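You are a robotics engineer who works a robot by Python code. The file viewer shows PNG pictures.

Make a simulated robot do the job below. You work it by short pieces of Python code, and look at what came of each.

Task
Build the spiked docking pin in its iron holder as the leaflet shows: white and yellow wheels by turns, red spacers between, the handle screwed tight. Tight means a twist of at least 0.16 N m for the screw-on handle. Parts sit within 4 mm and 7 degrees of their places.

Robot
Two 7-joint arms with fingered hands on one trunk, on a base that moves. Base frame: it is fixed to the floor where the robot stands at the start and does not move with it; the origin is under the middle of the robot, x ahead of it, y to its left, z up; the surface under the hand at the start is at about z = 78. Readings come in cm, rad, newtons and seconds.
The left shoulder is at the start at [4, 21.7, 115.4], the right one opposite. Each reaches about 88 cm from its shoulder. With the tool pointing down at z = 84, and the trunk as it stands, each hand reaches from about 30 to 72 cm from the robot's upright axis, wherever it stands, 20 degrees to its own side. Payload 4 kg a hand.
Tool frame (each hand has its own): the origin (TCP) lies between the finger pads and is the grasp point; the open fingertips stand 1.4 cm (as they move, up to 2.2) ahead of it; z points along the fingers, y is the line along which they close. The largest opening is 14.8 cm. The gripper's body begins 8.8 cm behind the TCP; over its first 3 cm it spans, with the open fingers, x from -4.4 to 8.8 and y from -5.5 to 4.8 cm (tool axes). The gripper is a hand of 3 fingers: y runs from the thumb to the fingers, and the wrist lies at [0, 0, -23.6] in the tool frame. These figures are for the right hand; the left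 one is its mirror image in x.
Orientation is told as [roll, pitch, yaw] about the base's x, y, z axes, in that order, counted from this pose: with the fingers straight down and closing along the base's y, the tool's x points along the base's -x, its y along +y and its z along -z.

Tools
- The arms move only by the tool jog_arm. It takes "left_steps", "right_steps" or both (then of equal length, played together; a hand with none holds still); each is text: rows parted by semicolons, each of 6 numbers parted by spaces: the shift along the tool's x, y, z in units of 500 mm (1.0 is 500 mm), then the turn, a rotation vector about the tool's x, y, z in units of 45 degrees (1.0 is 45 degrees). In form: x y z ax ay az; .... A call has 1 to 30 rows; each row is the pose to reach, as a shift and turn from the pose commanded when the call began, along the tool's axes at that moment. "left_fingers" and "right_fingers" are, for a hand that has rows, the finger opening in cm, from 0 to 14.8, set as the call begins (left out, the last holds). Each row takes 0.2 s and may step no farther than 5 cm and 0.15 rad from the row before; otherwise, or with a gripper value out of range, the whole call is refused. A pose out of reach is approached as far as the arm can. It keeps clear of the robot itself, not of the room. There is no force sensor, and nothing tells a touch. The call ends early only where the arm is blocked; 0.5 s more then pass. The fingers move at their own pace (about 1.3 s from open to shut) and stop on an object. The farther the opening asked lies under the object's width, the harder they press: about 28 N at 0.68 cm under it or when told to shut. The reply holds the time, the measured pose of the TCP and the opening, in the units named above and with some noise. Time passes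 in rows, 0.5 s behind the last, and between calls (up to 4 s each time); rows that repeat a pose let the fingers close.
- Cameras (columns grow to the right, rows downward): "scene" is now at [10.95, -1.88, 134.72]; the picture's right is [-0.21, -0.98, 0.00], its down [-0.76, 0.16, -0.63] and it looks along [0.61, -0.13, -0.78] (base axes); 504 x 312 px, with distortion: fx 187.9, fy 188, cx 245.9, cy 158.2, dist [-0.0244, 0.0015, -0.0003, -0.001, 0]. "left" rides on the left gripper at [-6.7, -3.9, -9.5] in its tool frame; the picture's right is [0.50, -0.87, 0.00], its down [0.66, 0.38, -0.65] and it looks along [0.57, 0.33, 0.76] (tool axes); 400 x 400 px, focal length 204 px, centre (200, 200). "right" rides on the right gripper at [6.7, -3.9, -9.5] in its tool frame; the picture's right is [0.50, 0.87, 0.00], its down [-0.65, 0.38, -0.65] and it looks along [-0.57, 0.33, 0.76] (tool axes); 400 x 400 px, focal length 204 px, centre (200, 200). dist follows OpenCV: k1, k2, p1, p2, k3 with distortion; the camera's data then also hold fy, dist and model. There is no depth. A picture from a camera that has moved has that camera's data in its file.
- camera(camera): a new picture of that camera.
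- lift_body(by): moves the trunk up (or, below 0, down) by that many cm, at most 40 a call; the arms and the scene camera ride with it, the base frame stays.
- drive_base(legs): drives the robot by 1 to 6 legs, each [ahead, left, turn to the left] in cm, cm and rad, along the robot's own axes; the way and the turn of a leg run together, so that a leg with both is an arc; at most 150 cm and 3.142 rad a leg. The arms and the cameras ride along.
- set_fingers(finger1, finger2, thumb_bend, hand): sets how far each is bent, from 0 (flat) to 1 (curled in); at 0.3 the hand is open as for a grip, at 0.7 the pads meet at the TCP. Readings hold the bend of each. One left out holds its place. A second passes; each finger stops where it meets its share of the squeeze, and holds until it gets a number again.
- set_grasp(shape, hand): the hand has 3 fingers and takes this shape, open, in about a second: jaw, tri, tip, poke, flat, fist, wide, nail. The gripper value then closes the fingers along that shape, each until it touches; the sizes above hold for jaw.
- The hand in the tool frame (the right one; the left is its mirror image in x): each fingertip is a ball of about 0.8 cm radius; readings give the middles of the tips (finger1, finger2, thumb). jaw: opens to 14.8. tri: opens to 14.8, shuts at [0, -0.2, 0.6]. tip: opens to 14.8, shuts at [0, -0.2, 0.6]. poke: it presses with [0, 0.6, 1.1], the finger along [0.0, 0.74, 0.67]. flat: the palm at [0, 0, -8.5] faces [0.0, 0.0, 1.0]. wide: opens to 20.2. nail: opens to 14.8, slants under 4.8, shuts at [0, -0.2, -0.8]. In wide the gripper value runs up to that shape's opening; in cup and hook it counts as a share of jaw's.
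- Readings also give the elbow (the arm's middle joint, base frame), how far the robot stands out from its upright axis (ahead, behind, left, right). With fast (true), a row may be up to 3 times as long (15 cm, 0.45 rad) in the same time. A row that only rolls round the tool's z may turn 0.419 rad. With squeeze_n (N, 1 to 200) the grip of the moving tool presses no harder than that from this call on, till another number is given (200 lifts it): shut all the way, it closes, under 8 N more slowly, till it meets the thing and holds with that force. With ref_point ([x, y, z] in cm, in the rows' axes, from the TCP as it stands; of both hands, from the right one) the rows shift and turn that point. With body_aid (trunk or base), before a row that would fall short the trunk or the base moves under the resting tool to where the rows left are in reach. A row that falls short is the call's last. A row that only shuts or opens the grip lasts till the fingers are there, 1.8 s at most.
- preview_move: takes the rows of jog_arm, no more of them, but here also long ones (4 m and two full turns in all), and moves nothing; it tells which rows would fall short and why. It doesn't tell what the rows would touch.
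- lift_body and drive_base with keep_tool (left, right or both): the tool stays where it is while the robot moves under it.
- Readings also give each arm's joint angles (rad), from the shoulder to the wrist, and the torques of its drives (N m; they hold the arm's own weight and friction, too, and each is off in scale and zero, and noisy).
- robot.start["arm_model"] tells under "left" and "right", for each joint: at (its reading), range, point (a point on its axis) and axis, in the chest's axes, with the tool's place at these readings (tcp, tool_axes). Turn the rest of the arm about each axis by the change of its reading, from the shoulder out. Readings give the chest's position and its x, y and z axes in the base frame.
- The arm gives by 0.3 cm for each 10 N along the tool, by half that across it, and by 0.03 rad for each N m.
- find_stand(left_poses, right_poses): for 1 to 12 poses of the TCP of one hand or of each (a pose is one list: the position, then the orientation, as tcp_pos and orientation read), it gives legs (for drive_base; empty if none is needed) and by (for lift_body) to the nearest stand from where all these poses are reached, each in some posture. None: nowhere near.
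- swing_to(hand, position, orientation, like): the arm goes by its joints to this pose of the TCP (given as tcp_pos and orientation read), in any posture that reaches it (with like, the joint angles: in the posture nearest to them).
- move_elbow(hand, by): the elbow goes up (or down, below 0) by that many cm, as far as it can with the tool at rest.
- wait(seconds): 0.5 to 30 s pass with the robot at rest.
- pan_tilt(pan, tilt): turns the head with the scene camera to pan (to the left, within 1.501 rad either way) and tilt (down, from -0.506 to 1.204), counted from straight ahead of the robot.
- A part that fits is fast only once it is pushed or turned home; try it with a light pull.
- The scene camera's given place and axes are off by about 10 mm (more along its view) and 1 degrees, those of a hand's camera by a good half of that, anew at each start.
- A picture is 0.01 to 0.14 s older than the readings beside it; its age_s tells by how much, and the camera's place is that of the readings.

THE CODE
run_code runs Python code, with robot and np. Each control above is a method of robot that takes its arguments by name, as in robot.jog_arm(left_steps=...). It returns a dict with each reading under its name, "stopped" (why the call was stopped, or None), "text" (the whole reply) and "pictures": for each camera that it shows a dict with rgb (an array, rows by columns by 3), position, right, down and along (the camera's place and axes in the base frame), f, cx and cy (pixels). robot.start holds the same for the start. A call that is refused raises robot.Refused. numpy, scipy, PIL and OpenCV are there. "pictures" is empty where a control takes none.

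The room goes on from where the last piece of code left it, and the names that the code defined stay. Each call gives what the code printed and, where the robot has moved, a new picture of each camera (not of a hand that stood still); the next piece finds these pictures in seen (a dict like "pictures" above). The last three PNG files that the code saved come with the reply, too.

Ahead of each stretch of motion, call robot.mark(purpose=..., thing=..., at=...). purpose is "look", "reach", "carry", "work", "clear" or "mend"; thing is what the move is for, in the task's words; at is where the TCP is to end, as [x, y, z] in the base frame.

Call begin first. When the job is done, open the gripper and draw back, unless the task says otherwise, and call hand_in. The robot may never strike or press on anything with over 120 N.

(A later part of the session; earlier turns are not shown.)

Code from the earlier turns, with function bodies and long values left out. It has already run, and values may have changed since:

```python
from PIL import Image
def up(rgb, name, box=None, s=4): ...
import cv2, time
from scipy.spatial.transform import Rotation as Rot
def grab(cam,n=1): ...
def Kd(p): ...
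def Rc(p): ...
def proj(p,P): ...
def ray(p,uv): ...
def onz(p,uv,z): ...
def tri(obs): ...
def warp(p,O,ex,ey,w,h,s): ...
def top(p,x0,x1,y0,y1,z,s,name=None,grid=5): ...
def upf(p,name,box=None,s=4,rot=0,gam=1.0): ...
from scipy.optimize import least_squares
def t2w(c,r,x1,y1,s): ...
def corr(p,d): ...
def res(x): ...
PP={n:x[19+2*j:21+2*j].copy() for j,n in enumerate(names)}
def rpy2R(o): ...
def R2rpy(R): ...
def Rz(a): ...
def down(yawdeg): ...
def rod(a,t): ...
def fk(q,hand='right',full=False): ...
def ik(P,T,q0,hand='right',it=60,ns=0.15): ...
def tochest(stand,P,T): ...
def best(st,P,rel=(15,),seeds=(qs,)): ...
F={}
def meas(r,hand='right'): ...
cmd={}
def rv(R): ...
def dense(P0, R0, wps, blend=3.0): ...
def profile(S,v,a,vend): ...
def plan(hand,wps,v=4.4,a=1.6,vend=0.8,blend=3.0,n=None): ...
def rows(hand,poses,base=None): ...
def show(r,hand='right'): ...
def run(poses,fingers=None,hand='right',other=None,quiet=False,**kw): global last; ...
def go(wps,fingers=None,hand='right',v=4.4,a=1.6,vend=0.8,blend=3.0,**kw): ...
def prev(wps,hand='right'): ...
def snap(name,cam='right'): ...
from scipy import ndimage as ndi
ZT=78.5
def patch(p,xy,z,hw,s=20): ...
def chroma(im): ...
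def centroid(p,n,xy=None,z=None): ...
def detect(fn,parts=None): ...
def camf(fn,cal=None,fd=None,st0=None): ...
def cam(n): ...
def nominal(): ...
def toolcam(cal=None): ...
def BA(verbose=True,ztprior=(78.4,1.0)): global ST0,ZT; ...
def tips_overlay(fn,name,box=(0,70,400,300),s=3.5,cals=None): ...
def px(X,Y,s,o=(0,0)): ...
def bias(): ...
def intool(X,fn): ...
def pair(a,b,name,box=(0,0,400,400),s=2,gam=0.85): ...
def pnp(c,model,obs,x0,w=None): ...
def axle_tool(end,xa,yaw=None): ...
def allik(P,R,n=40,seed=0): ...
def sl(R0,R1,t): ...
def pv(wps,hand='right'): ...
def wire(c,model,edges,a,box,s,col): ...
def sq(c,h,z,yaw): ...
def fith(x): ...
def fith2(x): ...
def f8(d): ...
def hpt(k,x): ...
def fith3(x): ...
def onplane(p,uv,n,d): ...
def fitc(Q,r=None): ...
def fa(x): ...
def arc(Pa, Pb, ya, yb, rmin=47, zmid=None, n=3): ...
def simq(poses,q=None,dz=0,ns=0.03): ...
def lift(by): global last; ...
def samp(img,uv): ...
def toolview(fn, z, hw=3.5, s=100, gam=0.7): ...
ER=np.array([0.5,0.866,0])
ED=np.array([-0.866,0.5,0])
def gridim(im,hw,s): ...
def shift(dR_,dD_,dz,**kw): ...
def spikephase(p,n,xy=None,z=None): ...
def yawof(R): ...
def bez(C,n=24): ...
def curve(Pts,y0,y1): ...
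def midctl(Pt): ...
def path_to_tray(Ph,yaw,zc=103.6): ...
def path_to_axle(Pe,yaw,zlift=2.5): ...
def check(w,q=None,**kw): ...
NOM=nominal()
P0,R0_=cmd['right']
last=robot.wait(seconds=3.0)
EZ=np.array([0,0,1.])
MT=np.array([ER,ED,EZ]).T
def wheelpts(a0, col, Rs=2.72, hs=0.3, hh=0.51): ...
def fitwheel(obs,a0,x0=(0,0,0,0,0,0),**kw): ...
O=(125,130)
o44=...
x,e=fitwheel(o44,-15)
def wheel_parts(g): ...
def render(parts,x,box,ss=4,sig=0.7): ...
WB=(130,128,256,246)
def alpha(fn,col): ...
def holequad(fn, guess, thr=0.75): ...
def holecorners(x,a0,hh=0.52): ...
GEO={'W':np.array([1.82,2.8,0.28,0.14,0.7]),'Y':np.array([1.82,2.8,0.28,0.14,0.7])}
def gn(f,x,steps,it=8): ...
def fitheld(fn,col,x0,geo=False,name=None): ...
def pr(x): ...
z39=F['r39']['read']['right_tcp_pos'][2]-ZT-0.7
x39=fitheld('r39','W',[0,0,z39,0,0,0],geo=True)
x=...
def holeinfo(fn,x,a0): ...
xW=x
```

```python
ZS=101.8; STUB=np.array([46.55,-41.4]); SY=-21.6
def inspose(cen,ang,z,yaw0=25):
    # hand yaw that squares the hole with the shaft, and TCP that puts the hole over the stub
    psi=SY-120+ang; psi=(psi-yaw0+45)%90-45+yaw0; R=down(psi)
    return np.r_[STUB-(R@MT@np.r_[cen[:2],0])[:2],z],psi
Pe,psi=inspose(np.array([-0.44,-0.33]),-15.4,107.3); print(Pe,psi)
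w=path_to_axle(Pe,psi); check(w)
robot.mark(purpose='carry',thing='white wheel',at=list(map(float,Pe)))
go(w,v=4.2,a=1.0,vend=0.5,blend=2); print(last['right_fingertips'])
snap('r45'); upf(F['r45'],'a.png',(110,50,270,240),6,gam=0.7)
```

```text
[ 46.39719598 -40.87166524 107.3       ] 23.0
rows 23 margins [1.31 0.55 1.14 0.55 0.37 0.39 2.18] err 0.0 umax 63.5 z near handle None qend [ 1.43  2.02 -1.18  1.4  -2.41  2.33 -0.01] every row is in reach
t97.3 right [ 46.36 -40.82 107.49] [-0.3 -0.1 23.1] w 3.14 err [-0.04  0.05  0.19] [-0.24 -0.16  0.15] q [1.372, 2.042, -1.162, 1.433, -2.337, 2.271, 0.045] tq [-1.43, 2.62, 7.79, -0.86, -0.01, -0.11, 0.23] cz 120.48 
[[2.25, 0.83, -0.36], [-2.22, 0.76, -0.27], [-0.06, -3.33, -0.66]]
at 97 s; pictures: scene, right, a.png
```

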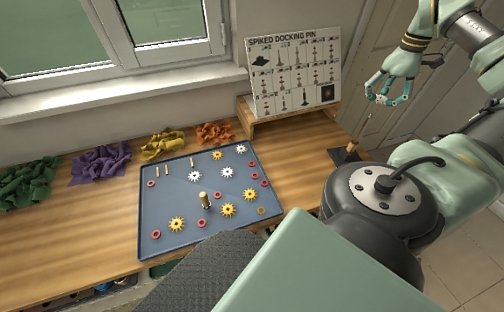

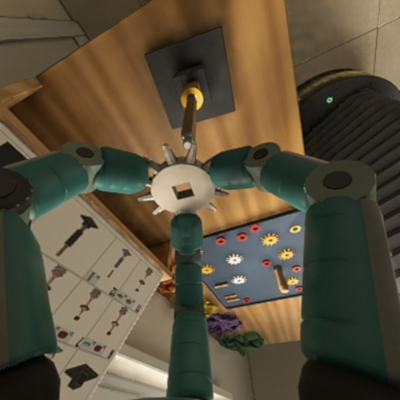

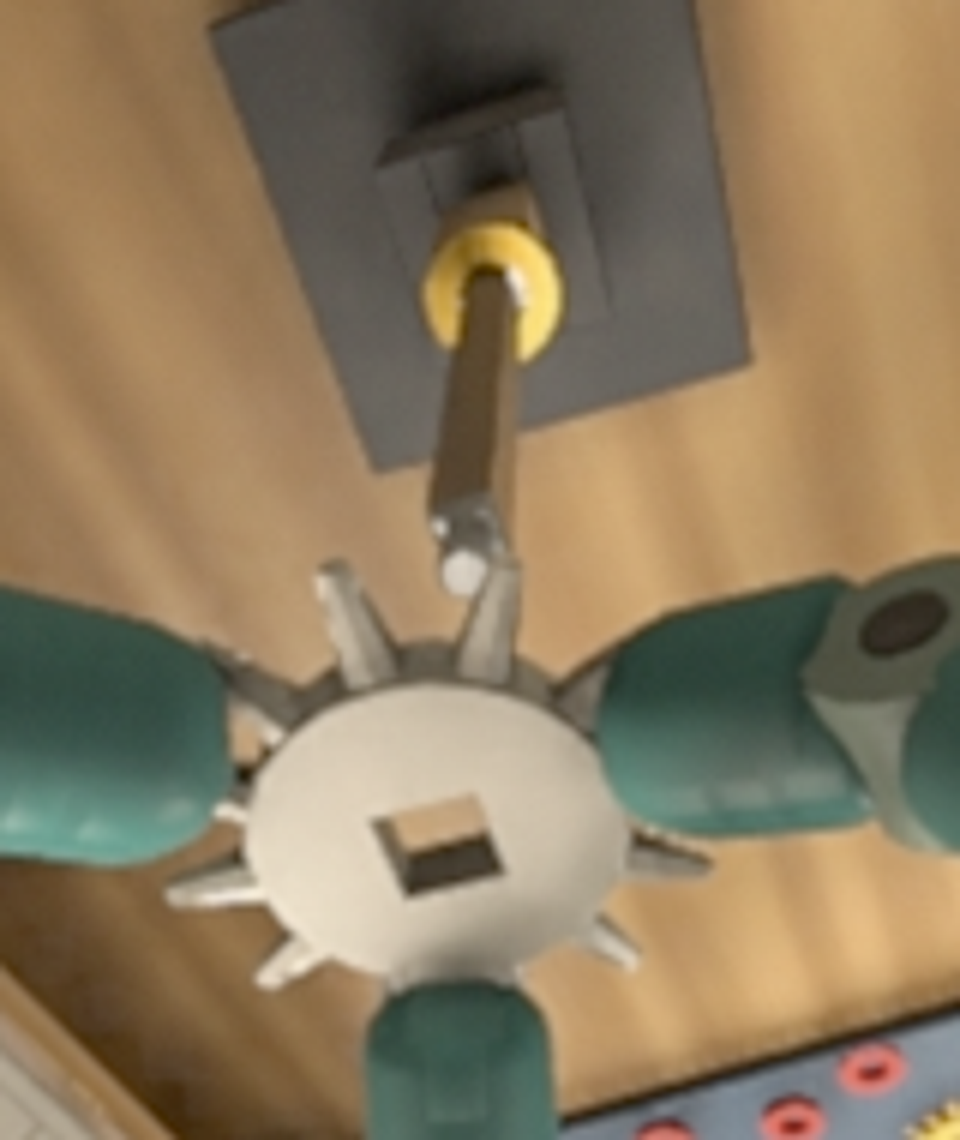

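```python
def stubtop(fn,z=None,guess=None,name=None,hw=1.6):
    # bright disc of the stub's end, found on the plane of its height
    p=cam(fn); z=ZS if z is None else z; g=STUB if guess is None else guess; s=50
    im=patch(p,g,z,hw,s); m=im.min(2)-0.6*(im.max(2)-im.min(2))
    yy,xx=np.mgrid[-25:26,-25:26]; rr=np.hypot(yy,xx)/s; k=(rr<0.3)/(rr<0.3).sum()-((rr>0.37)&(rr<0.5))/((rr>0.37)&(rr<0.5)).sum()
    c=cv2.filter2D(np.float32(m),-1,np.float32(k)); Y,X=np.mgrid[:c.shape[0],:c.shape[1]]; c[np.hypot(Y-hw*s,X-hw*s)>0.75*s]=-1e9
    r,cc=np.unravel_index(np.argmax(c),c.shape); xy=g+np.array([hw-r/s,hw-cc/s])
    return xy,float(c.max())
ob=[]
for fn in ('r23','r25','r45'):
    xy,sc_=stubtop(fn); print(fn,xy,sc_); ob.append((cam(fn),proj(cam(fn),np.r_[xy,ZS])))
ob[0]=(cam('r23'),px(560,657,6,(100,60)))
print(tri(ob[:2]))
for fn,pts,s_,o in (('r27',[(281,771),(378,768),(396,812)],4,(100,80)),('r26',[(348,942),(471,932),(497,990)],5,(100,80))):
    for z in (100.4,100.6):
        Q=np.array([onz(cam(fn),px(*a,s_,o),z) for a in pts]); d=np.diff(Q,axis=0); print(fn,z,np.round(Q[:,:2].ravel(),2),np.degrees(np.arctan2(d[:,1],d[:,0])),np.linalg.norm(d,axis=1))
print(holeinfo('r45',xW,-15))
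P,R=meas(last); xy,_=stubtop('r45'); print('stub in view frame',MT.T@R.T@(np.r_[xy,ZS]-P), 'stub-TCP horizontally',MT.T@down(23).T@(np.r_[xy,0]-P))
```

```text
r23 [ 46.61 -41.4 ] 106.14098358154297
r25 [ 46.51 -41.38] 150.65402221679688
r45 [ 46.65 -41.34] 83.01636505126953
(array([ 46.66455881, -41.24271554, 101.56303804]), [array([0.7, 0.1]), array([-0.8, -0.1])])
r27 100.4 [ 46.7  -42.02  45.91 -41.61  46.17 -40.83] [152.48567995  71.04891595] [0.89914877 0.82608466]
r27 100.6 [ 46.48 -42.29  45.73 -41.9   45.98 -41.15] [152.48567995  71.04891595] [0.85474772 0.78529161]
r26 100.4 [ 46.54 -42.    45.7  -41.65  45.95 -40.87] [157.55627047  72.55540232] [0.89948404 0.81979928]
r26 100.6 [ 46.32 -42.25  45.53 -41.92  45.77 -41.18] [157.55627047  72.55540232] [0.85526393 0.77949661]
(array([-0.43711391, -0.2969206 , -0.08707489]), np.float64(-13.7285726582955), array([0.91963148, 0.99411357, 1.07625661, 0.97204747]))
stub in view frame [-0.51642219 -0.23286548  5.69294894] stub-TCP horizontally [ -0.54453307  -0.24076573 107.49      ]
at 97 s; pictures: none, as the robot has not moved
```

```python
ZS=101.7
P1=shift(-0.10,0.14,0)
go([(np.r_[P1[:2],104.5],None),(np.r_[P1[:2],102.3],None)],v=1.5,a=0.6,vend=0.3,blend=1)
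snap('r46'); P,R=meas(last)
def dual(fn,z1,hw=1.6,s=200,gam=0.6,name='a.png'):
    P=F[fn]['read']['right_tcp_pos']
    Image.fromarray(np.hstack([gridim(toolview(fn,z1,hw,s,gam),hw,s),gridim(toolview(fn,P[2]-ZS,hw,s,gam),hw,s)])).save(name)
dual('r46',-0.12); xy,_=stubtop('r45'); print(xy,'expected',MT.T@R.T@(np.r_[xy,ZS]-P))
```

```text
t99.1 right [ 46.51 -40.75 102.54] [-0.3  0.1 23.1] w 3.14 err [-0.05  0.07  0.24] [-0.29 -0.06  0.15] q [1.534, 2.046, -1.37, 1.478, -2.323, 2.155, 0.134] tq [-1.71, 0.39, 8.3, -0.53, 0.11, -0.21, 0.36] cz 120.32 
[ 46.67 -41.3 ] expected [-0.45465749 -0.34130607  0.84290125]
at 99 s; pictures: scene, right, a.png
```

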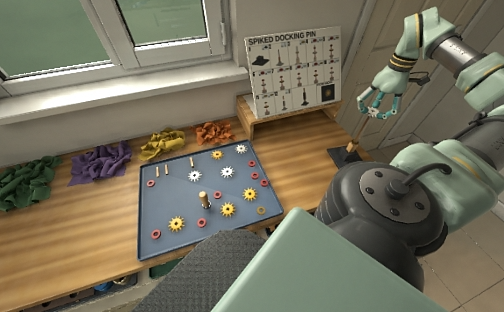

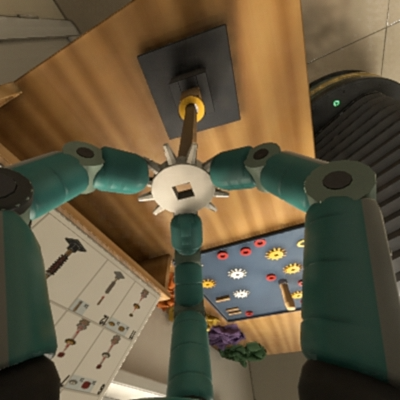

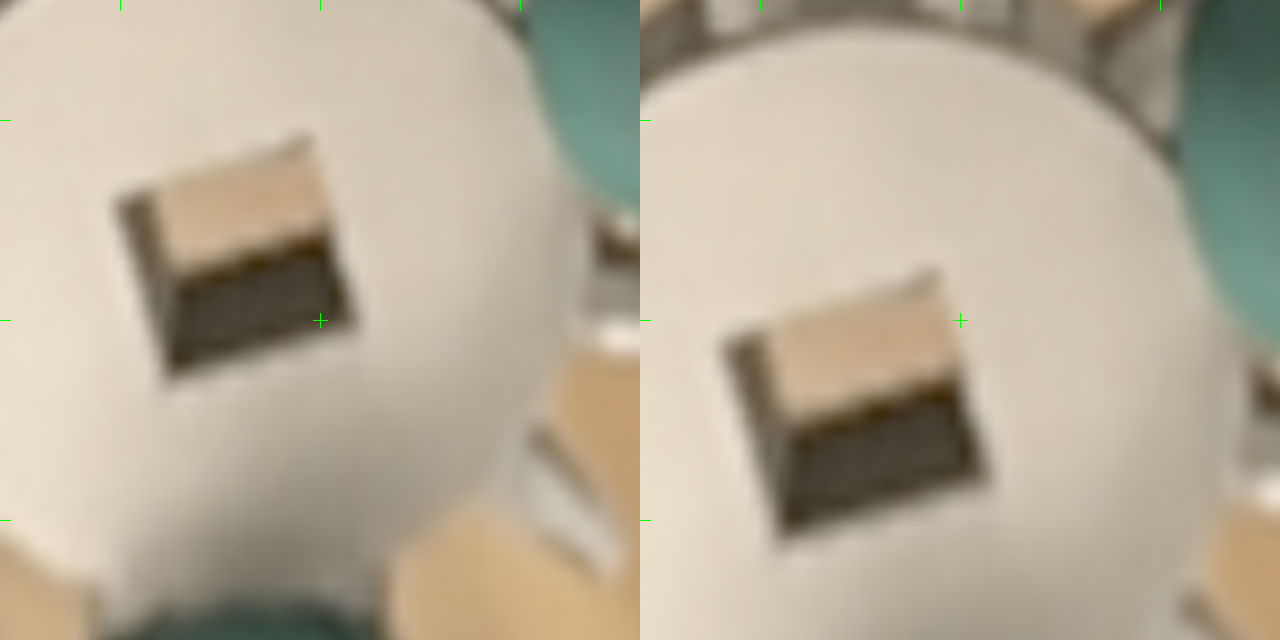

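```python
go([(shift(0.04,-0.07,-0.15),None),(shift(0.04,-0.07,-0.65),None)],v=0.3,a=0.3,vend=0.25,blend=0.1); print(last['right_fingertips'])
snap('r47'); dual('r47',-0.12); print(holeinfo('r47',xW,-15))
```

```text
t100.0 right [ 46.4  -40.73 101.92] [-0.3 -0.1 23.2] w 3.14 err [-0.09  0.12  0.27] [-0.24 -0.17  0.2 ] q [1.548, 2.049, -1.393, 1.482, -2.318, 2.138, 0.143] tq [-1.48, 0.32, 8.29, -0.6, 0.08, -0.29, 0.32] cz 120.32 
[[2.25, 0.83, -0.36], [-2.24, 0.71, -0.24], [-0.06, -3.33, -0.66]]
(array([-0.44315778, -0.3889546 , -0.08941391]), np.float64(-18.690321607777552), array([0.87677932, 0.80887959, 1.32905111, 1.57484146]))
at 100 s; pictures: scene, right, a.png
```

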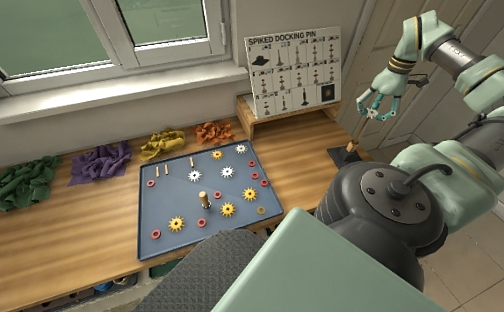

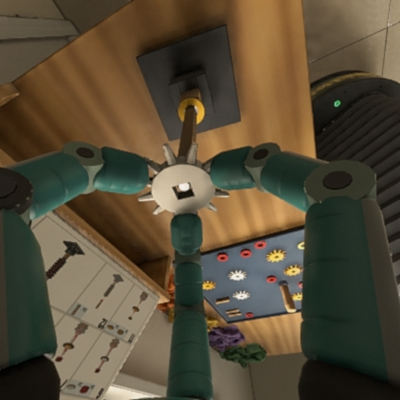

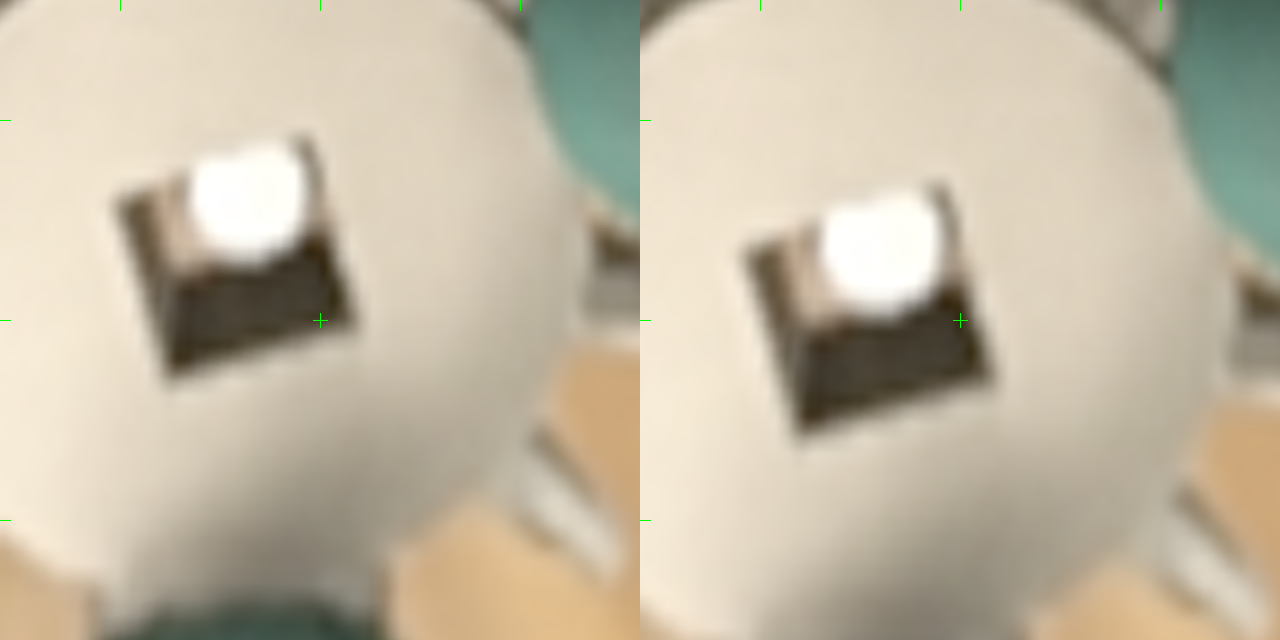

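```python
P0,R0_=cmd['right']; Pn=shift(0.04,0.0,0)
run([(Pn+[0,0,-z],R0_) for z in (0.35,0.65,0.9,1.15,1.4,1.65)]); print(last['right_fingertips'])
snap('r48'); dual('r48',-0.12,hw=3.2,s=100)
```

```text
t101.7 right [ 46.42 -40.66 100.21] [-0.3 -0.1 23.1] w 3.14 err [-0.04  0.17  0.21] [-0.24 -0.16  0.15] q [1.587, 2.054, -1.457, 1.489, -2.304, 2.087, 0.173] tq [-1.94, 0.07, 7.97, -0.57, 0.06, -0.23, 0.3] cz 120.32 
[[2.06, 0.84, -0.32], [-2.24, 0.71, -0.24], [-0.06, -3.33, -0.66]]
at 102 s; pictures: scene, right, a.png
```

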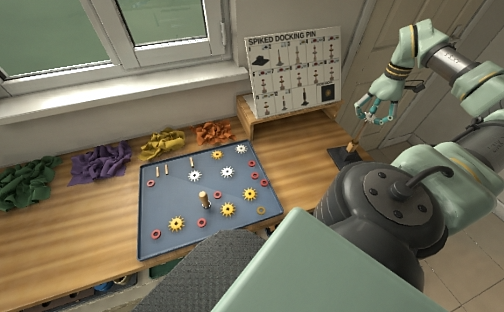

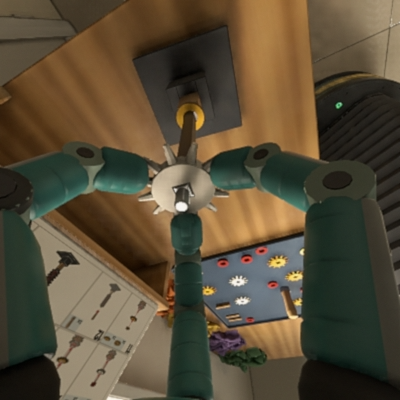

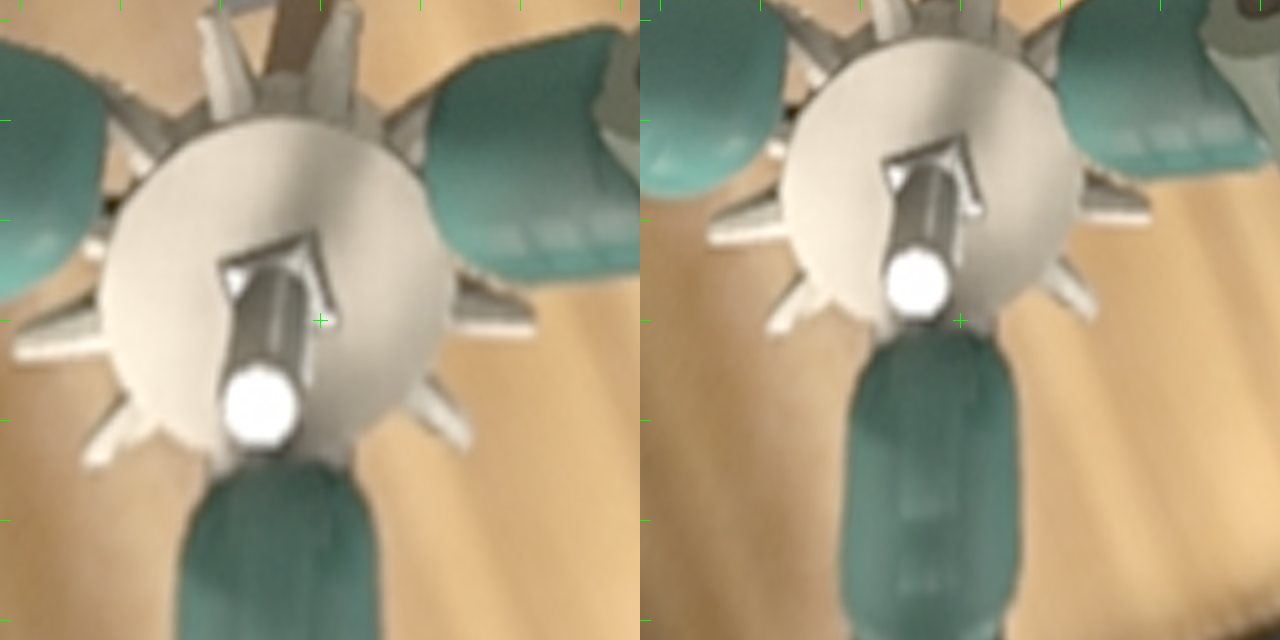

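```python
def slide_release(zend=94.7,op=5.4,thing=''):
    P0,R0_=cmd['right']
    go([(np.r_[P0[:2],zend],None)],v=1.3,a=0.5,vend=0.4); print(last['right_fingertips'])
    robot.mark(purpose='clear',thing=thing,at=[float(P0[0]),float(P0[1]),104.])
    run([cmd['right']],fingers=op,quiet=True)
slide_release(thing='white wheel')
snap('r49'); upf(F['r49'],'a.png',(100,60,290,330),4,gam=0.7); print(last['right_gripper_width'])
```

```text
t103.4 right [ 46.39 -40.82  94.86] [-0.3 -0.1 23.1] w 3.14 err [-0.07  0.01  0.16] [-0.24 -0.16  0.15] q [1.716, 2.063, -1.662, 1.491, -2.283, 1.951, 0.244] tq [-1.56, -3.03, 8.13, 0.28, 0.04, -0.29, 0.36] cz 120.23 
[[2.06, 0.84, -0.32], [-2.16, 0.66, -0.29], [-0.06, -3.33, -0.66]]
5.35
at 105 s; pictures: scene, right, a.png
```

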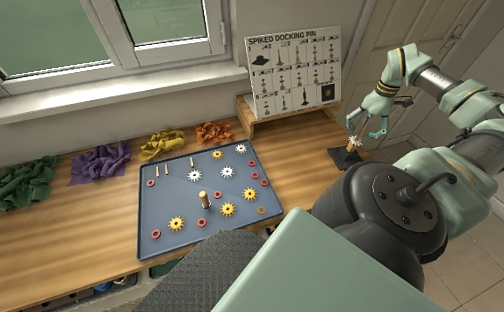

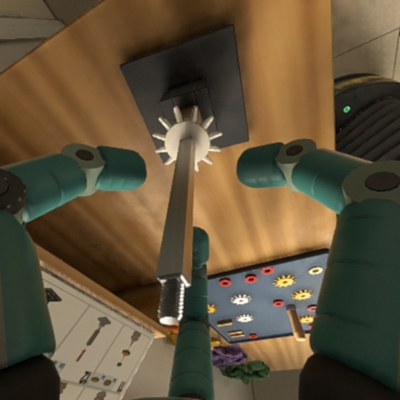

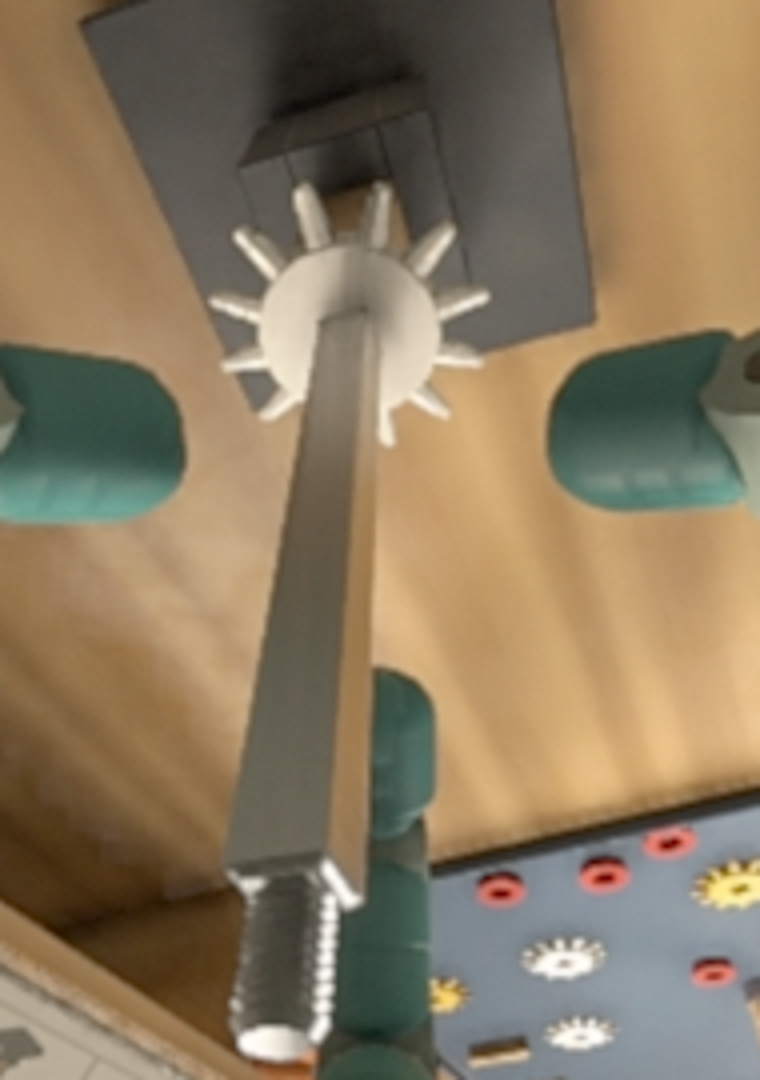

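```python
for z in (88.2,88.7,89.2): print(z,np.linalg.norm(onz(cam('r49'),px(211,298,4,(100,60)),z)-onz(cam('r49'),px(489,294,4,(100,60)),z))/2/np.cos(np.radians(15)))
STUB=np.array([46.62,-41.33])
def hover(n,psi,op,thing,z=83.5,go_=True,off=(0,0)):
    w=path_to_tray(np.r_[PP[n]+off,z],psi); check(w)
    if not go_: return
    robot.mark(purpose='reach',thing=thing,at=[float(PP[n][0]),float(PP[n][1]),78.6])
    go(w,fingers=op,blend=2,vend=0.6); fn='r_h'+n; snap(fn); print(last['right_fingertips'])
    c=centroid(cam(fn),n); print(n,PP[n],c)
    upf(F[fn],'a.png',(40,40,360,300),4,gam=0.8); return c
c=hover('R1',107.4,4.1,'red spacer')
```

```text
88.2 2.857264086157956
88.7 2.7669877003544543
89.2 2.676711314550953
rows 25 margins [1.28 0.52 0.93 0.65 0.44 0.58 2.53] err 0.0 umax 66.2 z near handle None qend [ 1.3   0.17 -1.43  0.82 -2.37  1.75  0.08] every row is in reach
t110.9 right [78.27 33.31 83.8 ] [-1.000e-01  2.000e-01  1.072e+02] w 4.07 err [-0.04  0.12  0.3 ] [-0.18 -0.18 -0.2 ] q [1.286, 0.204, -1.398, 0.901, -2.423, 1.785, 0.112] tq [30.82, -0.27, 5.95, 0.73, 0.08, -0.15, 0.25] cz 120.46 
[[2.38, 1.38, -0.79], [-2.62, 1.39, -0.8], [-0.03, -2.84, -0.79]]
R1 [78.3052819 33.1882621] (array([78.21356899, 33.09824694]), np.float64(78.94773619627087), np.float64(1.5350208247693289))
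at 111 s; pictures: scene, right, a.png
```

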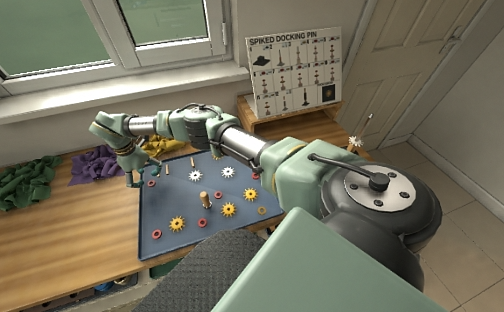

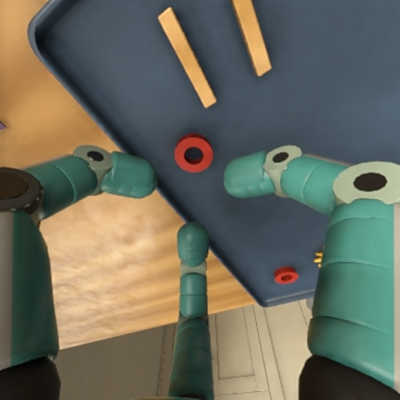

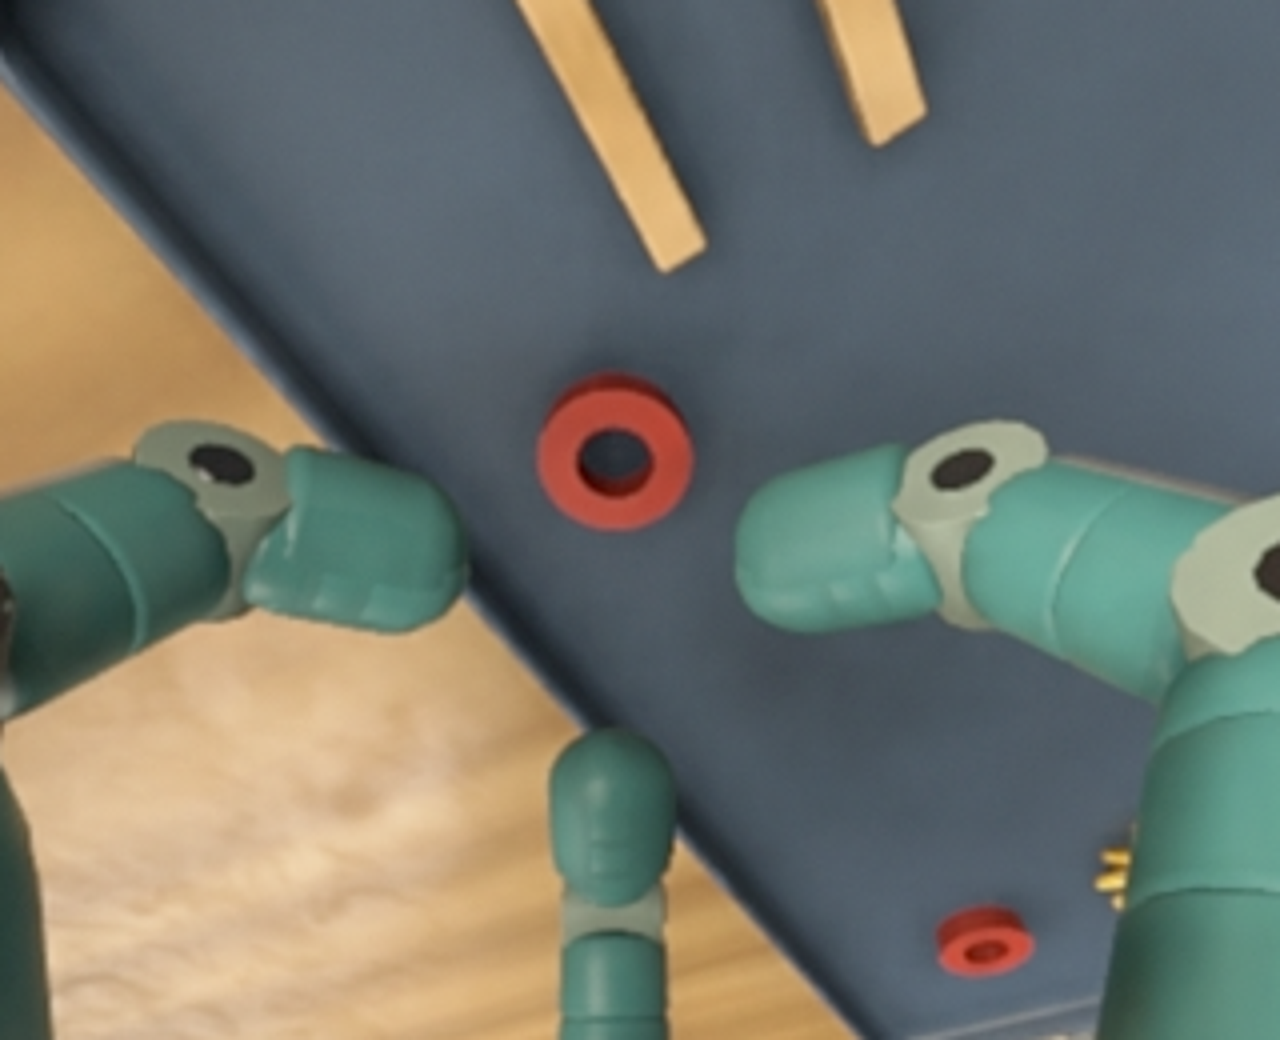

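```python
def land(xy,psi,zc=78.25,sq=3,thing='',bxy=None):
    b=bias()[:2]*0.7 if bxy is None else bxy; Pg=np.r_[xy+b,zc]
    go([(Pg+[0,0,2.0],down(psi)),(Pg,None)],v=1.8,a=0.7,vend=0.2,blend=1); print(last['right_fingertips'])
    print('ball heights',[round(float(last['right_tcp_pos'][2]-t[2]-ZT),2) for t in last['right_fingertips']])
def shut(sq,dz=0):
    run([(cmd['right'][0]+[0,0,dz],cmd['right'][1])],fingers=0,squeeze_n=sq); print(last['right_fingertips'])
    print('ball heights',[round(float(last['right_tcp_pos'][2]-t[2]-ZT),2) for t in last['right_fingertips']])
land(c[0],107.5); snap('r50'); shut(3); snap('r51')
Image.fromarray(np.hstack([gridim(toolview(f,F[f]['read']['right_tcp_pos'][2]-ZT-0.9,3.2,100),3.2,100) for f in('r50','r51')])).save('a.png')
```

```text
t112.4 right [78.24 33.11 78.46] [  0.    0.2 107.5] w 4.07 err [0.   0.1  0.21] [-0.22 -0.07  0.04] q [1.21, 0.157, -1.391, 0.773, -2.416, 1.674, 0.082] tq [28.51, -0.41, 5.82, 1.5, -0.03, -0.31, 0.28] cz 120.46 
[[2.38, 1.38, -0.79], [-2.62, 1.39, -0.8], [-0.03, -2.84, -0.79]]
ball heights [0.75, 0.76, 0.75]
t113.4 right [78.23 33.13 78.48] [-1.000e-01  2.000e-01  1.075e+02] w 2.53 err [-0.01  0.12  0.23] [-0.18 -0.18  0.04] q [1.21, 0.157, -1.391, 0.775, -2.417, 1.674, 0.084] tq [28.92, 0.08, 5.71, 1.77, 0.02, -0.19, 0.28] cz 120.46 
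[[1.7, 1.02, -0.83], [-1.81, 0.98, -0.72], [0.01, -2.1, -0.82]]
ball heights [0.81, 0.7, 0.8]
at 113 s; pictures: scene, right, a.png
```

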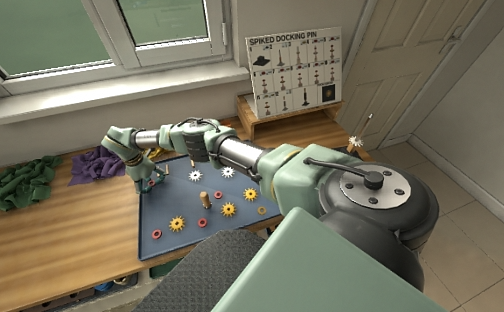

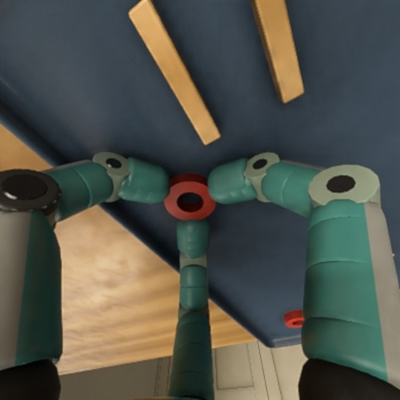

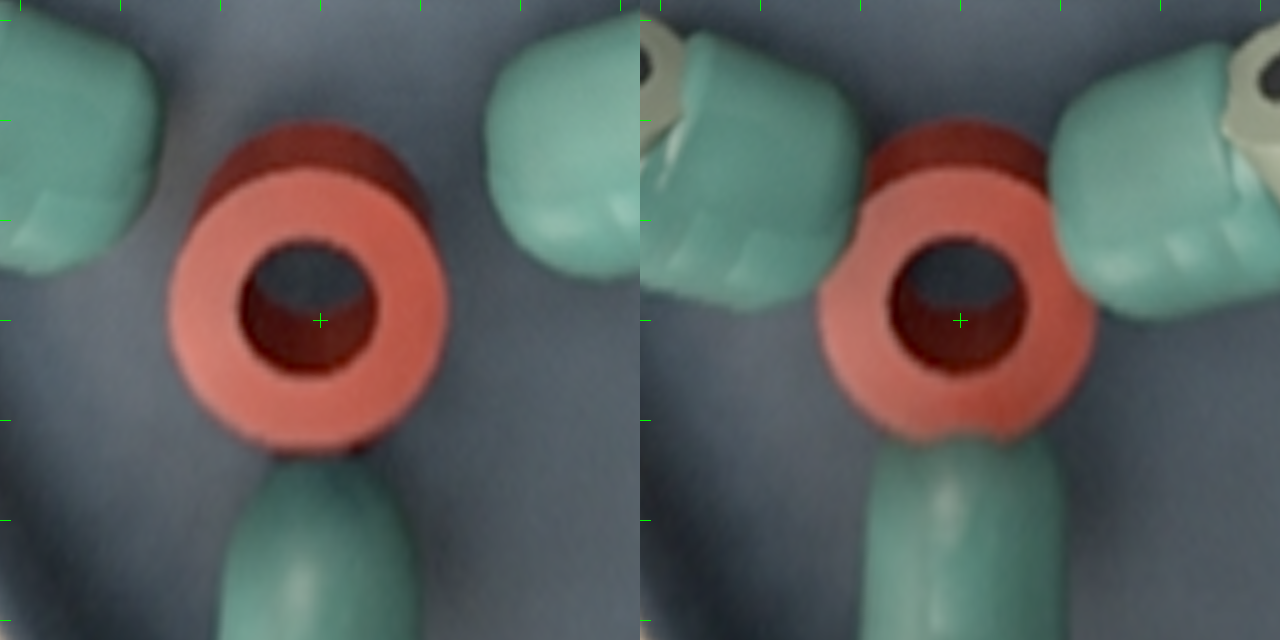

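```python
def ringfit(fn,z,c0=(0,-0.1),r0=0.7,sign=1,L=0.3,angs=None):
    tc=toolcam(); g=np.float32(F[fn]['rgb'][...,0]); c=np.array(c0,float); an=np.radians(np.arange(0,360,8) if angs is None else np.array(angs))
    for it in range(3):
        ds=r0+np.linspace(-L,L,41); dirs=np.c_[np.cos(an),np.sin(an)]; Q=c+ds[None,:,None]*dirs[:,None,:]
        pr_=samp(g,proj(tc,np.concatenate([Q,np.full(Q.shape[:2]+(1,),z)],-1)@MT.T)); gr=sign*np.gradient(pr_,axis=1); k=np.argmax(gr,1); st=gr.max(1)
        pts=(c+ds[k][:,None]*dirs)[st>0.25*np.median(st)]
        s=least_squares(lambda x:np.linalg.norm(pts-x[:2],axis=1)-x[2],np.r_[c,r0],loss='cauchy',f_scale=0.02); c=s.x[:2]; r0=s.x[2]; L=0.15
    return c,r0,np.median(np.abs(s.fun))
OUTA=list(range(0,60,6))+list(range(120,186,6))+list(range(245,300,6))
def spacer_in_hand(fn,z):
    c,r,e=ringfit(fn,z); c2,r2,e2=ringfit(fn,z,c,1.4,-1,0.2,OUTA); print(fn,'hole',np.round(c,2),round(r,3),round(e,3),'outer',np.round(c2,2),round(r2,3),round(e2,3)); return c,r2
zr=F['r51']['read']['right_tcp_pos'][2]-ZT-0.8; print(zr)
spacer_in_hand('r50',zr); cS,_=spacer_in_hand('r51',zr)
def carry(cen,psi,z,thing,v=4.4):
    Pe=np.r_[STUB-(down(psi)@MT@np.r_[cen[:2],0])[:2],z]+[0.05,-0.07,-0.2]
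    w=path_to_axle(Pe,psi); check(w)
    robot.mark(purpose='carry',thing=thing,at=list(map(float,Pe)))
    go(w,v=v,a=0.9,vend=0.5,blend=2); print(last['right_fingertips'])
carry(cS,30,105.2,'red spacer'); snap('r52'); cS,_=spacer_in_hand('r52',zr)
def stubrel(fn):
    P,R=meas(F[fn]['read']); xy,sc_=stubtop(fn); rel=MT.T@down(yawof(R)).T@(np.r_[xy,0]-P); print('stub',xy,round(sc_),'rel',np.round(rel[:2],2)); return xy,rel[:2]
xy,rel=stubrel('r52'); dual('r52',zr,hw=2.2,s=145)
```

```text
-0.8177361962708602
r50 hole [-0.12 -0.02] 0.708 0.009 outer [-0.14 -0.01] 1.415 0.011
r51 hole [-0.03 -0.05] 0.713 0.018 outer [-0.04 -0.05] 1.403 0.011
rows 24 margins [1.33 0.55 1.13 0.64 0.44 0.49 2.48] err 0.0 umax 66.0 z near handle None qend [ 1.48  2.02 -1.28  1.4  -2.36  2.23 -0.07] every row is in reach
t119.9 right [ 46.63 -41.41 105.1 ] [-0.1  0.  29.9] w 2.42 err [-0.04 -0.07  0.1 ] [-0.05 -0.03 -0.15] q [1.449, 2.028, -1.258, 1.419, -2.339, 2.224, -0.058] tq [-2.1, 2.43, 7.95, -0.64, 0.06, -0.05, 0.31] cz 120.53 
[[1.6, 0.84, -0.81], [-1.73, 0.96, -0.83], [0.01, -2.1, -0.82]]
r52 hole [-0.12 -0.04] 0.714 0.01 outer [-0.14 -0.15] 1.316 0.012
stub [ 46.7  -41.29] 105 rel [-0.    0.14]
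at 120 s; pictures: scene, right, a.png
```

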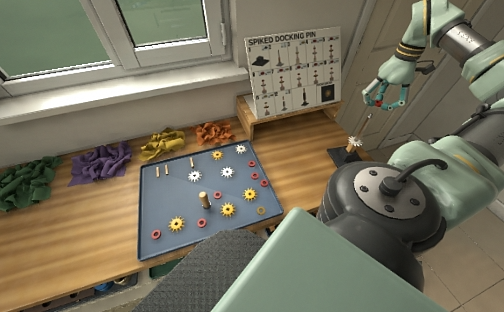

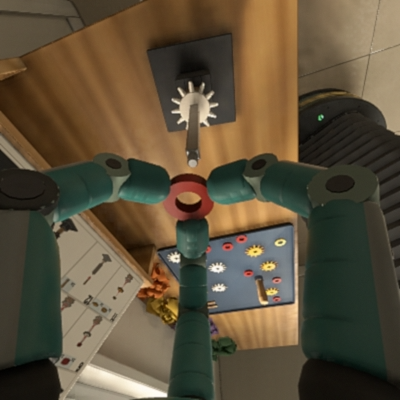

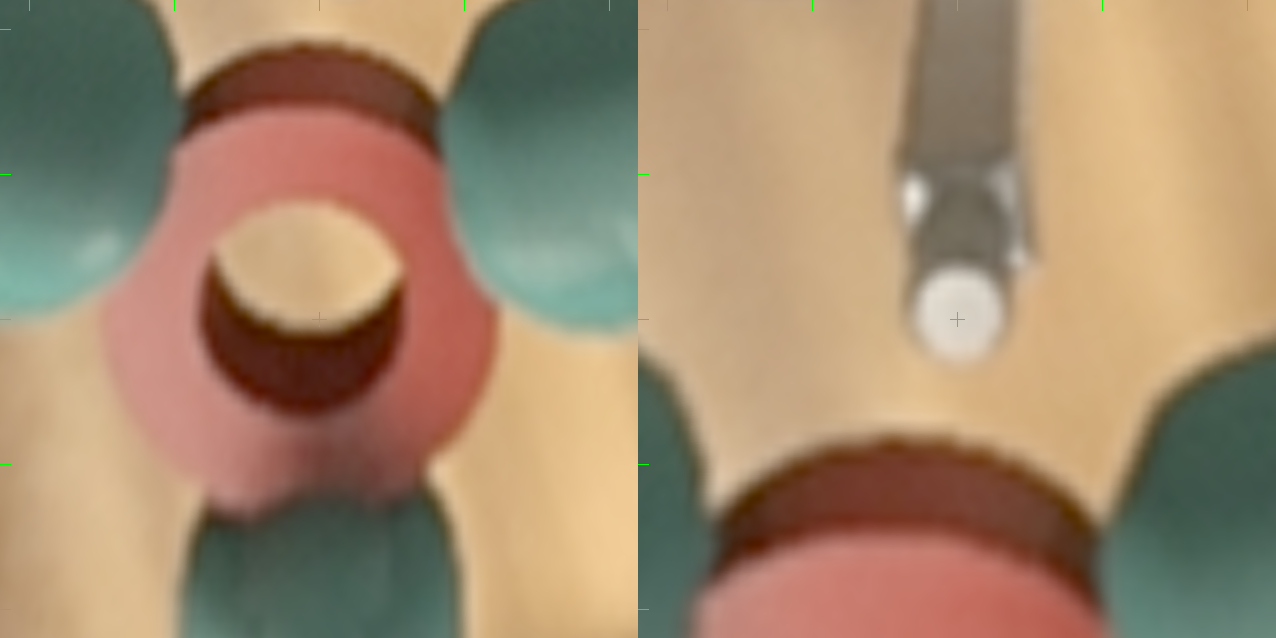

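```python
def tcpz(fn):
    p=F[fn]; return (p['read']['right_tcp_pos'][2]+p['position'][2]+NOM[0][2]+(meas(p['read'])[1]@NOM[0])[2]*0-((meas(p['read'])[1]@NOM[0])[2]+NOM[0][2]))/2
def stubrel(fn,guess=(0,0),rad=0.75,dark=False):
    z=tcpz(fn)-ZS; hw=2.0; s=50; im=toolview(fn,z,hw,s,1.0).astype(float); m=im.min(2)-0.6*(im.max(2)-im.min(2))
    yy,xx=np.mgrid[-25:26,-25:26]; rr=np.hypot(yy,xx)/s; k=(rr<0.3)/(rr<0.3).sum()-((rr>0.35)&(rr<0.46))/((rr>0.35)&(rr<0.46)).sum()
    c=cv2.filter2D(np.float32(m),-1,np.float32(k)); Y,X=np.mgrid[:c.shape[0],:c.shape[1]]; c[np.hypot(Y/s-hw-guess[1],X/s-hw-guess[0])>rad]=-1e9
    r,cc=np.unravel_index(np.argmax(c),c.shape); rel=np.array([cc/s-hw,r/s-hw]); P,R=meas(F[fn]['read'])
    wv=R@MT@np.r_[rel,z]; hor=(MT.T@down(yawof(R)).T@wv)[:2]
    print(fn,'stub rel',np.round(hor,2),'score',round(float(c.max())),'z',round(z,2),'world',np.round(P[:2]+wv[:2],2)); return hor
def dual(fn,z1,hw=1.6,s=200,gam=0.6,name='a.png',marks=()):
    a=gridim(toolview(fn,z1,hw,s,gam),hw,s); b=gridim(toolview(fn,tcpz(fn)-ZS,hw,s,gam),hw,s)
    for im,mk in zip((a,b),marks):
        if mk is not None: cv2.drawMarker(im,(int((hw+mk[0])*s),int((hw+mk[1])*s)),(255,0,255),cv2.MARKER_TILTED_CROSS,14,1)
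    Image.fromarray(np.hstack([a,b])).save(name)
print(tcpz('r52'),F['r52']['position'][2],F['r52']['read']['right_tcp_pos'])
rel=stubrel('r52'); d=rel-cS
def lower(d,zmeas,v=1.4):
    P1=shift(d[0],d[1],0); z=zmeas-0.2; z0=cmd['right'][0][2]
    go([(np.r_[P1[:2],z0-0.4*(z0-z)],None),(np.r_[P1[:2],z],None)],v=v,a=0.6,vend=0.3,blend=0.8)
lower(d,100.9); snap('r53'); cS,_=spacer_in_hand('r53',zr); rel=stubrel('r53',cS,0.4); dual('r53',zr,marks=(cS,rel))
```

```text
105.14793667817307 114.62 [46.63, -41.41, 105.1]
r52 stub rel [-0. -0.] score 102 z 3.45 world [ 46.63 -41.41]
t121.5 right [ 46.58 -41.29 101.08] [ 0.1  0.  29.9] w 2.43 err [-0.01 -0.05  0.38] [ 0.05  0.03 -0.15] q [1.567, 2.039, -1.421, 1.452, -2.318, 2.126, 0.012] tq [-1.29, 0.16, 7.99, 0.03, 0.15, -0.25, 0.32] cz 120.15 
r53 hole [-0.13 -0.06] 0.714 0.012 outer [-0.27 -0.06] 1.405 0.021
r53 stub rel [-0.12 -0.02] score 137 z -0.64 world [ 46.67 -41.37]
at 121 s; pictures: scene, right, a.png
```

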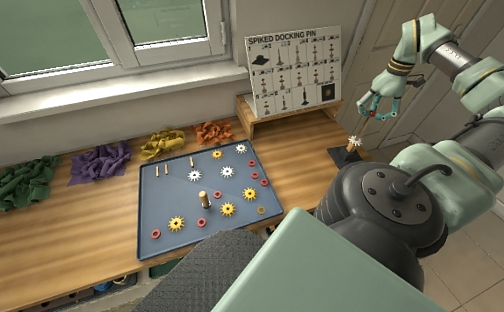

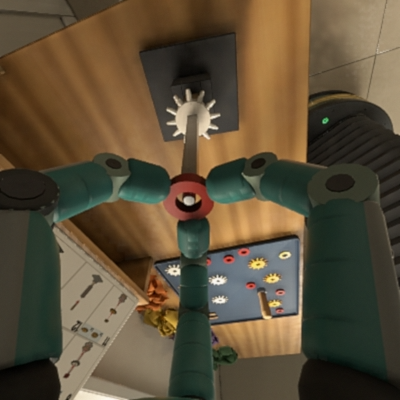

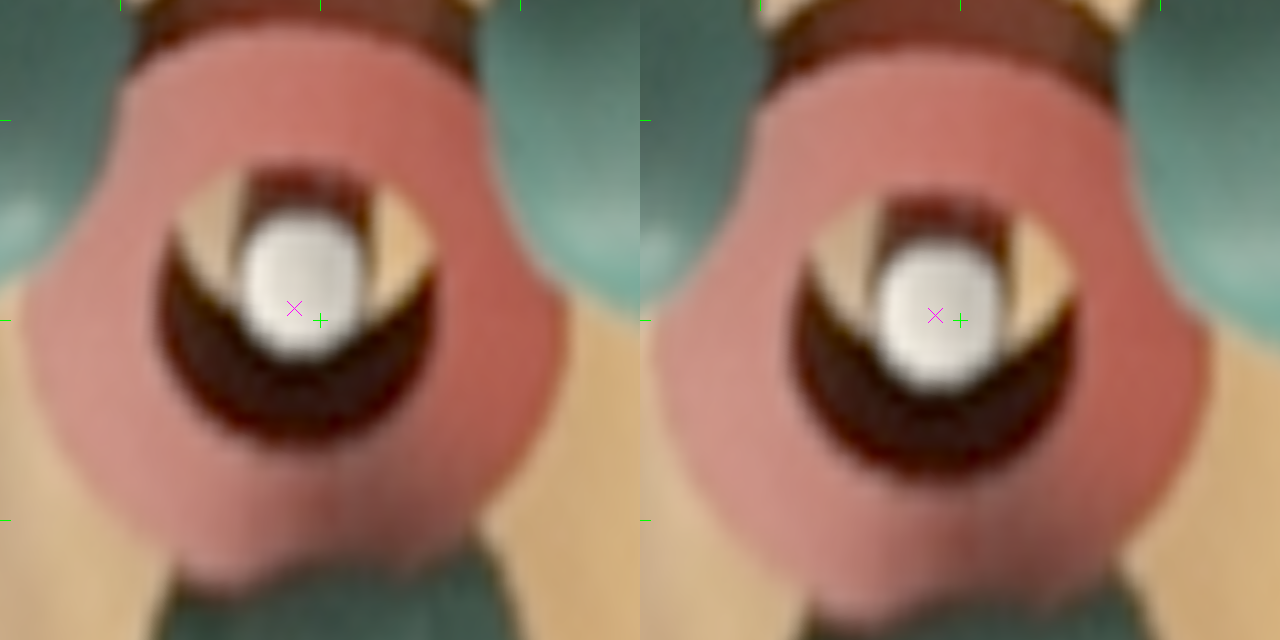

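```python
def thread_on(d,zend=94.7,slow=1.5):
    P0,R0_=cmd['right']; Pn=shift(d[0],d[1],0); zs=list(np.arange(0.3,slow+0.01,0.3)); z=zs[-1]; tot=P0[2]-zend; st=0.3
    if tot<=z: zs=[t for t in zs if t<tot-0.1]+[tot]
    else:
        rem=profile(tot-z,1.3,0.6,0.4); zs+=list(z+rem)
    run([(Pn+[0,0,-t],R0_) for t in zs]); print(last['right_fingertips'])
def release(op,thing,fn):
    P0=cmd['right'][0]; robot.mark(purpose='clear',thing=thing,at=[float(P0[0]),float(P0[1]),104.])
    run([cmd['right']],fingers=op,quiet=True); snap(fn); print('opening',last['right_gripper_width'])
thread_on(rel-cS); snap('r54')
c_,r_=spacer_in_hand('r54',zr)
upf(F['r54'],'b.png',(100,60,290,330),3,gam=0.7)
assert abs(last['right_tcp_pos'][2]-94.9)<0.25 and last['right_gripper_width']>2.1
release(4.95,'red spacer','r55'); upf(F['r55'],'c.png',(100,60,290,330),3,gam=0.7)
STUB=np.array([46.65,-41.36])
c=hover('Y1',119.1,None,'yellow wheel',z=84.5); print(spikephase(cam('r_hY1'),'Y1',c[0]))
```

```text
t124.2 right [ 46.55 -41.06  94.94] [ 0.1  0.1 29.9] w 2.52 err [-0.05  0.15  0.24] [-0.01  0.13 -0.15] q [1.721, 2.053, -1.658, 1.464, -2.286, 1.963, 0.103] tq [-1.87, -2.39, 8.21, 0.27, 0.06, -0.3, 0.25] cz 120.14 
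[[1.63, 0.94, -0.86], [-1.73, 0.96, -0.83], [-0.03, -2.09, -0.89]]
r54 hole [-0.13 -0.01] 0.719 0.021 outer [-0.14 -0.11] 1.291 0.013
opening 4.95
rows 24 margins [1.27 0.53 0.93 0.28 0.37 0.6  2.36] err 0.0 umax 59.2 z near handle 89.3 qend [ 1.24  0.47 -1.55  1.93 -2.49  1.89  0.62] every row is in reach
t131.4 right [57.61 29.99 84.75] [1.000e-01 1.000e-01 1.192e+02] w 4.93 err [0.1  0.12 0.25] [-0.13 -0.01  0.08] q [1.246, 0.473, -1.548, 1.95, -2.498, 1.899, 0.639] tq [23.02, 0.35, 8.19, 1.25, 0.1, -0.19, 0.18] cz 120.36 
[[2.76, 1.57, -0.71], [-2.88, 1.57, -0.67], [-0.05, -3.25, -0.66]]
Y1 [57.51259841 29.86517685] (array([57.47266768, 29.85452276]), np.float64(78.84773619627086), np.float64(2.411044233611544))
(np.float64(13.80212336331878), np.float64(0.15341764448034245))
at 131 s; pictures: scene, right, b.png, c.png, a.png
```

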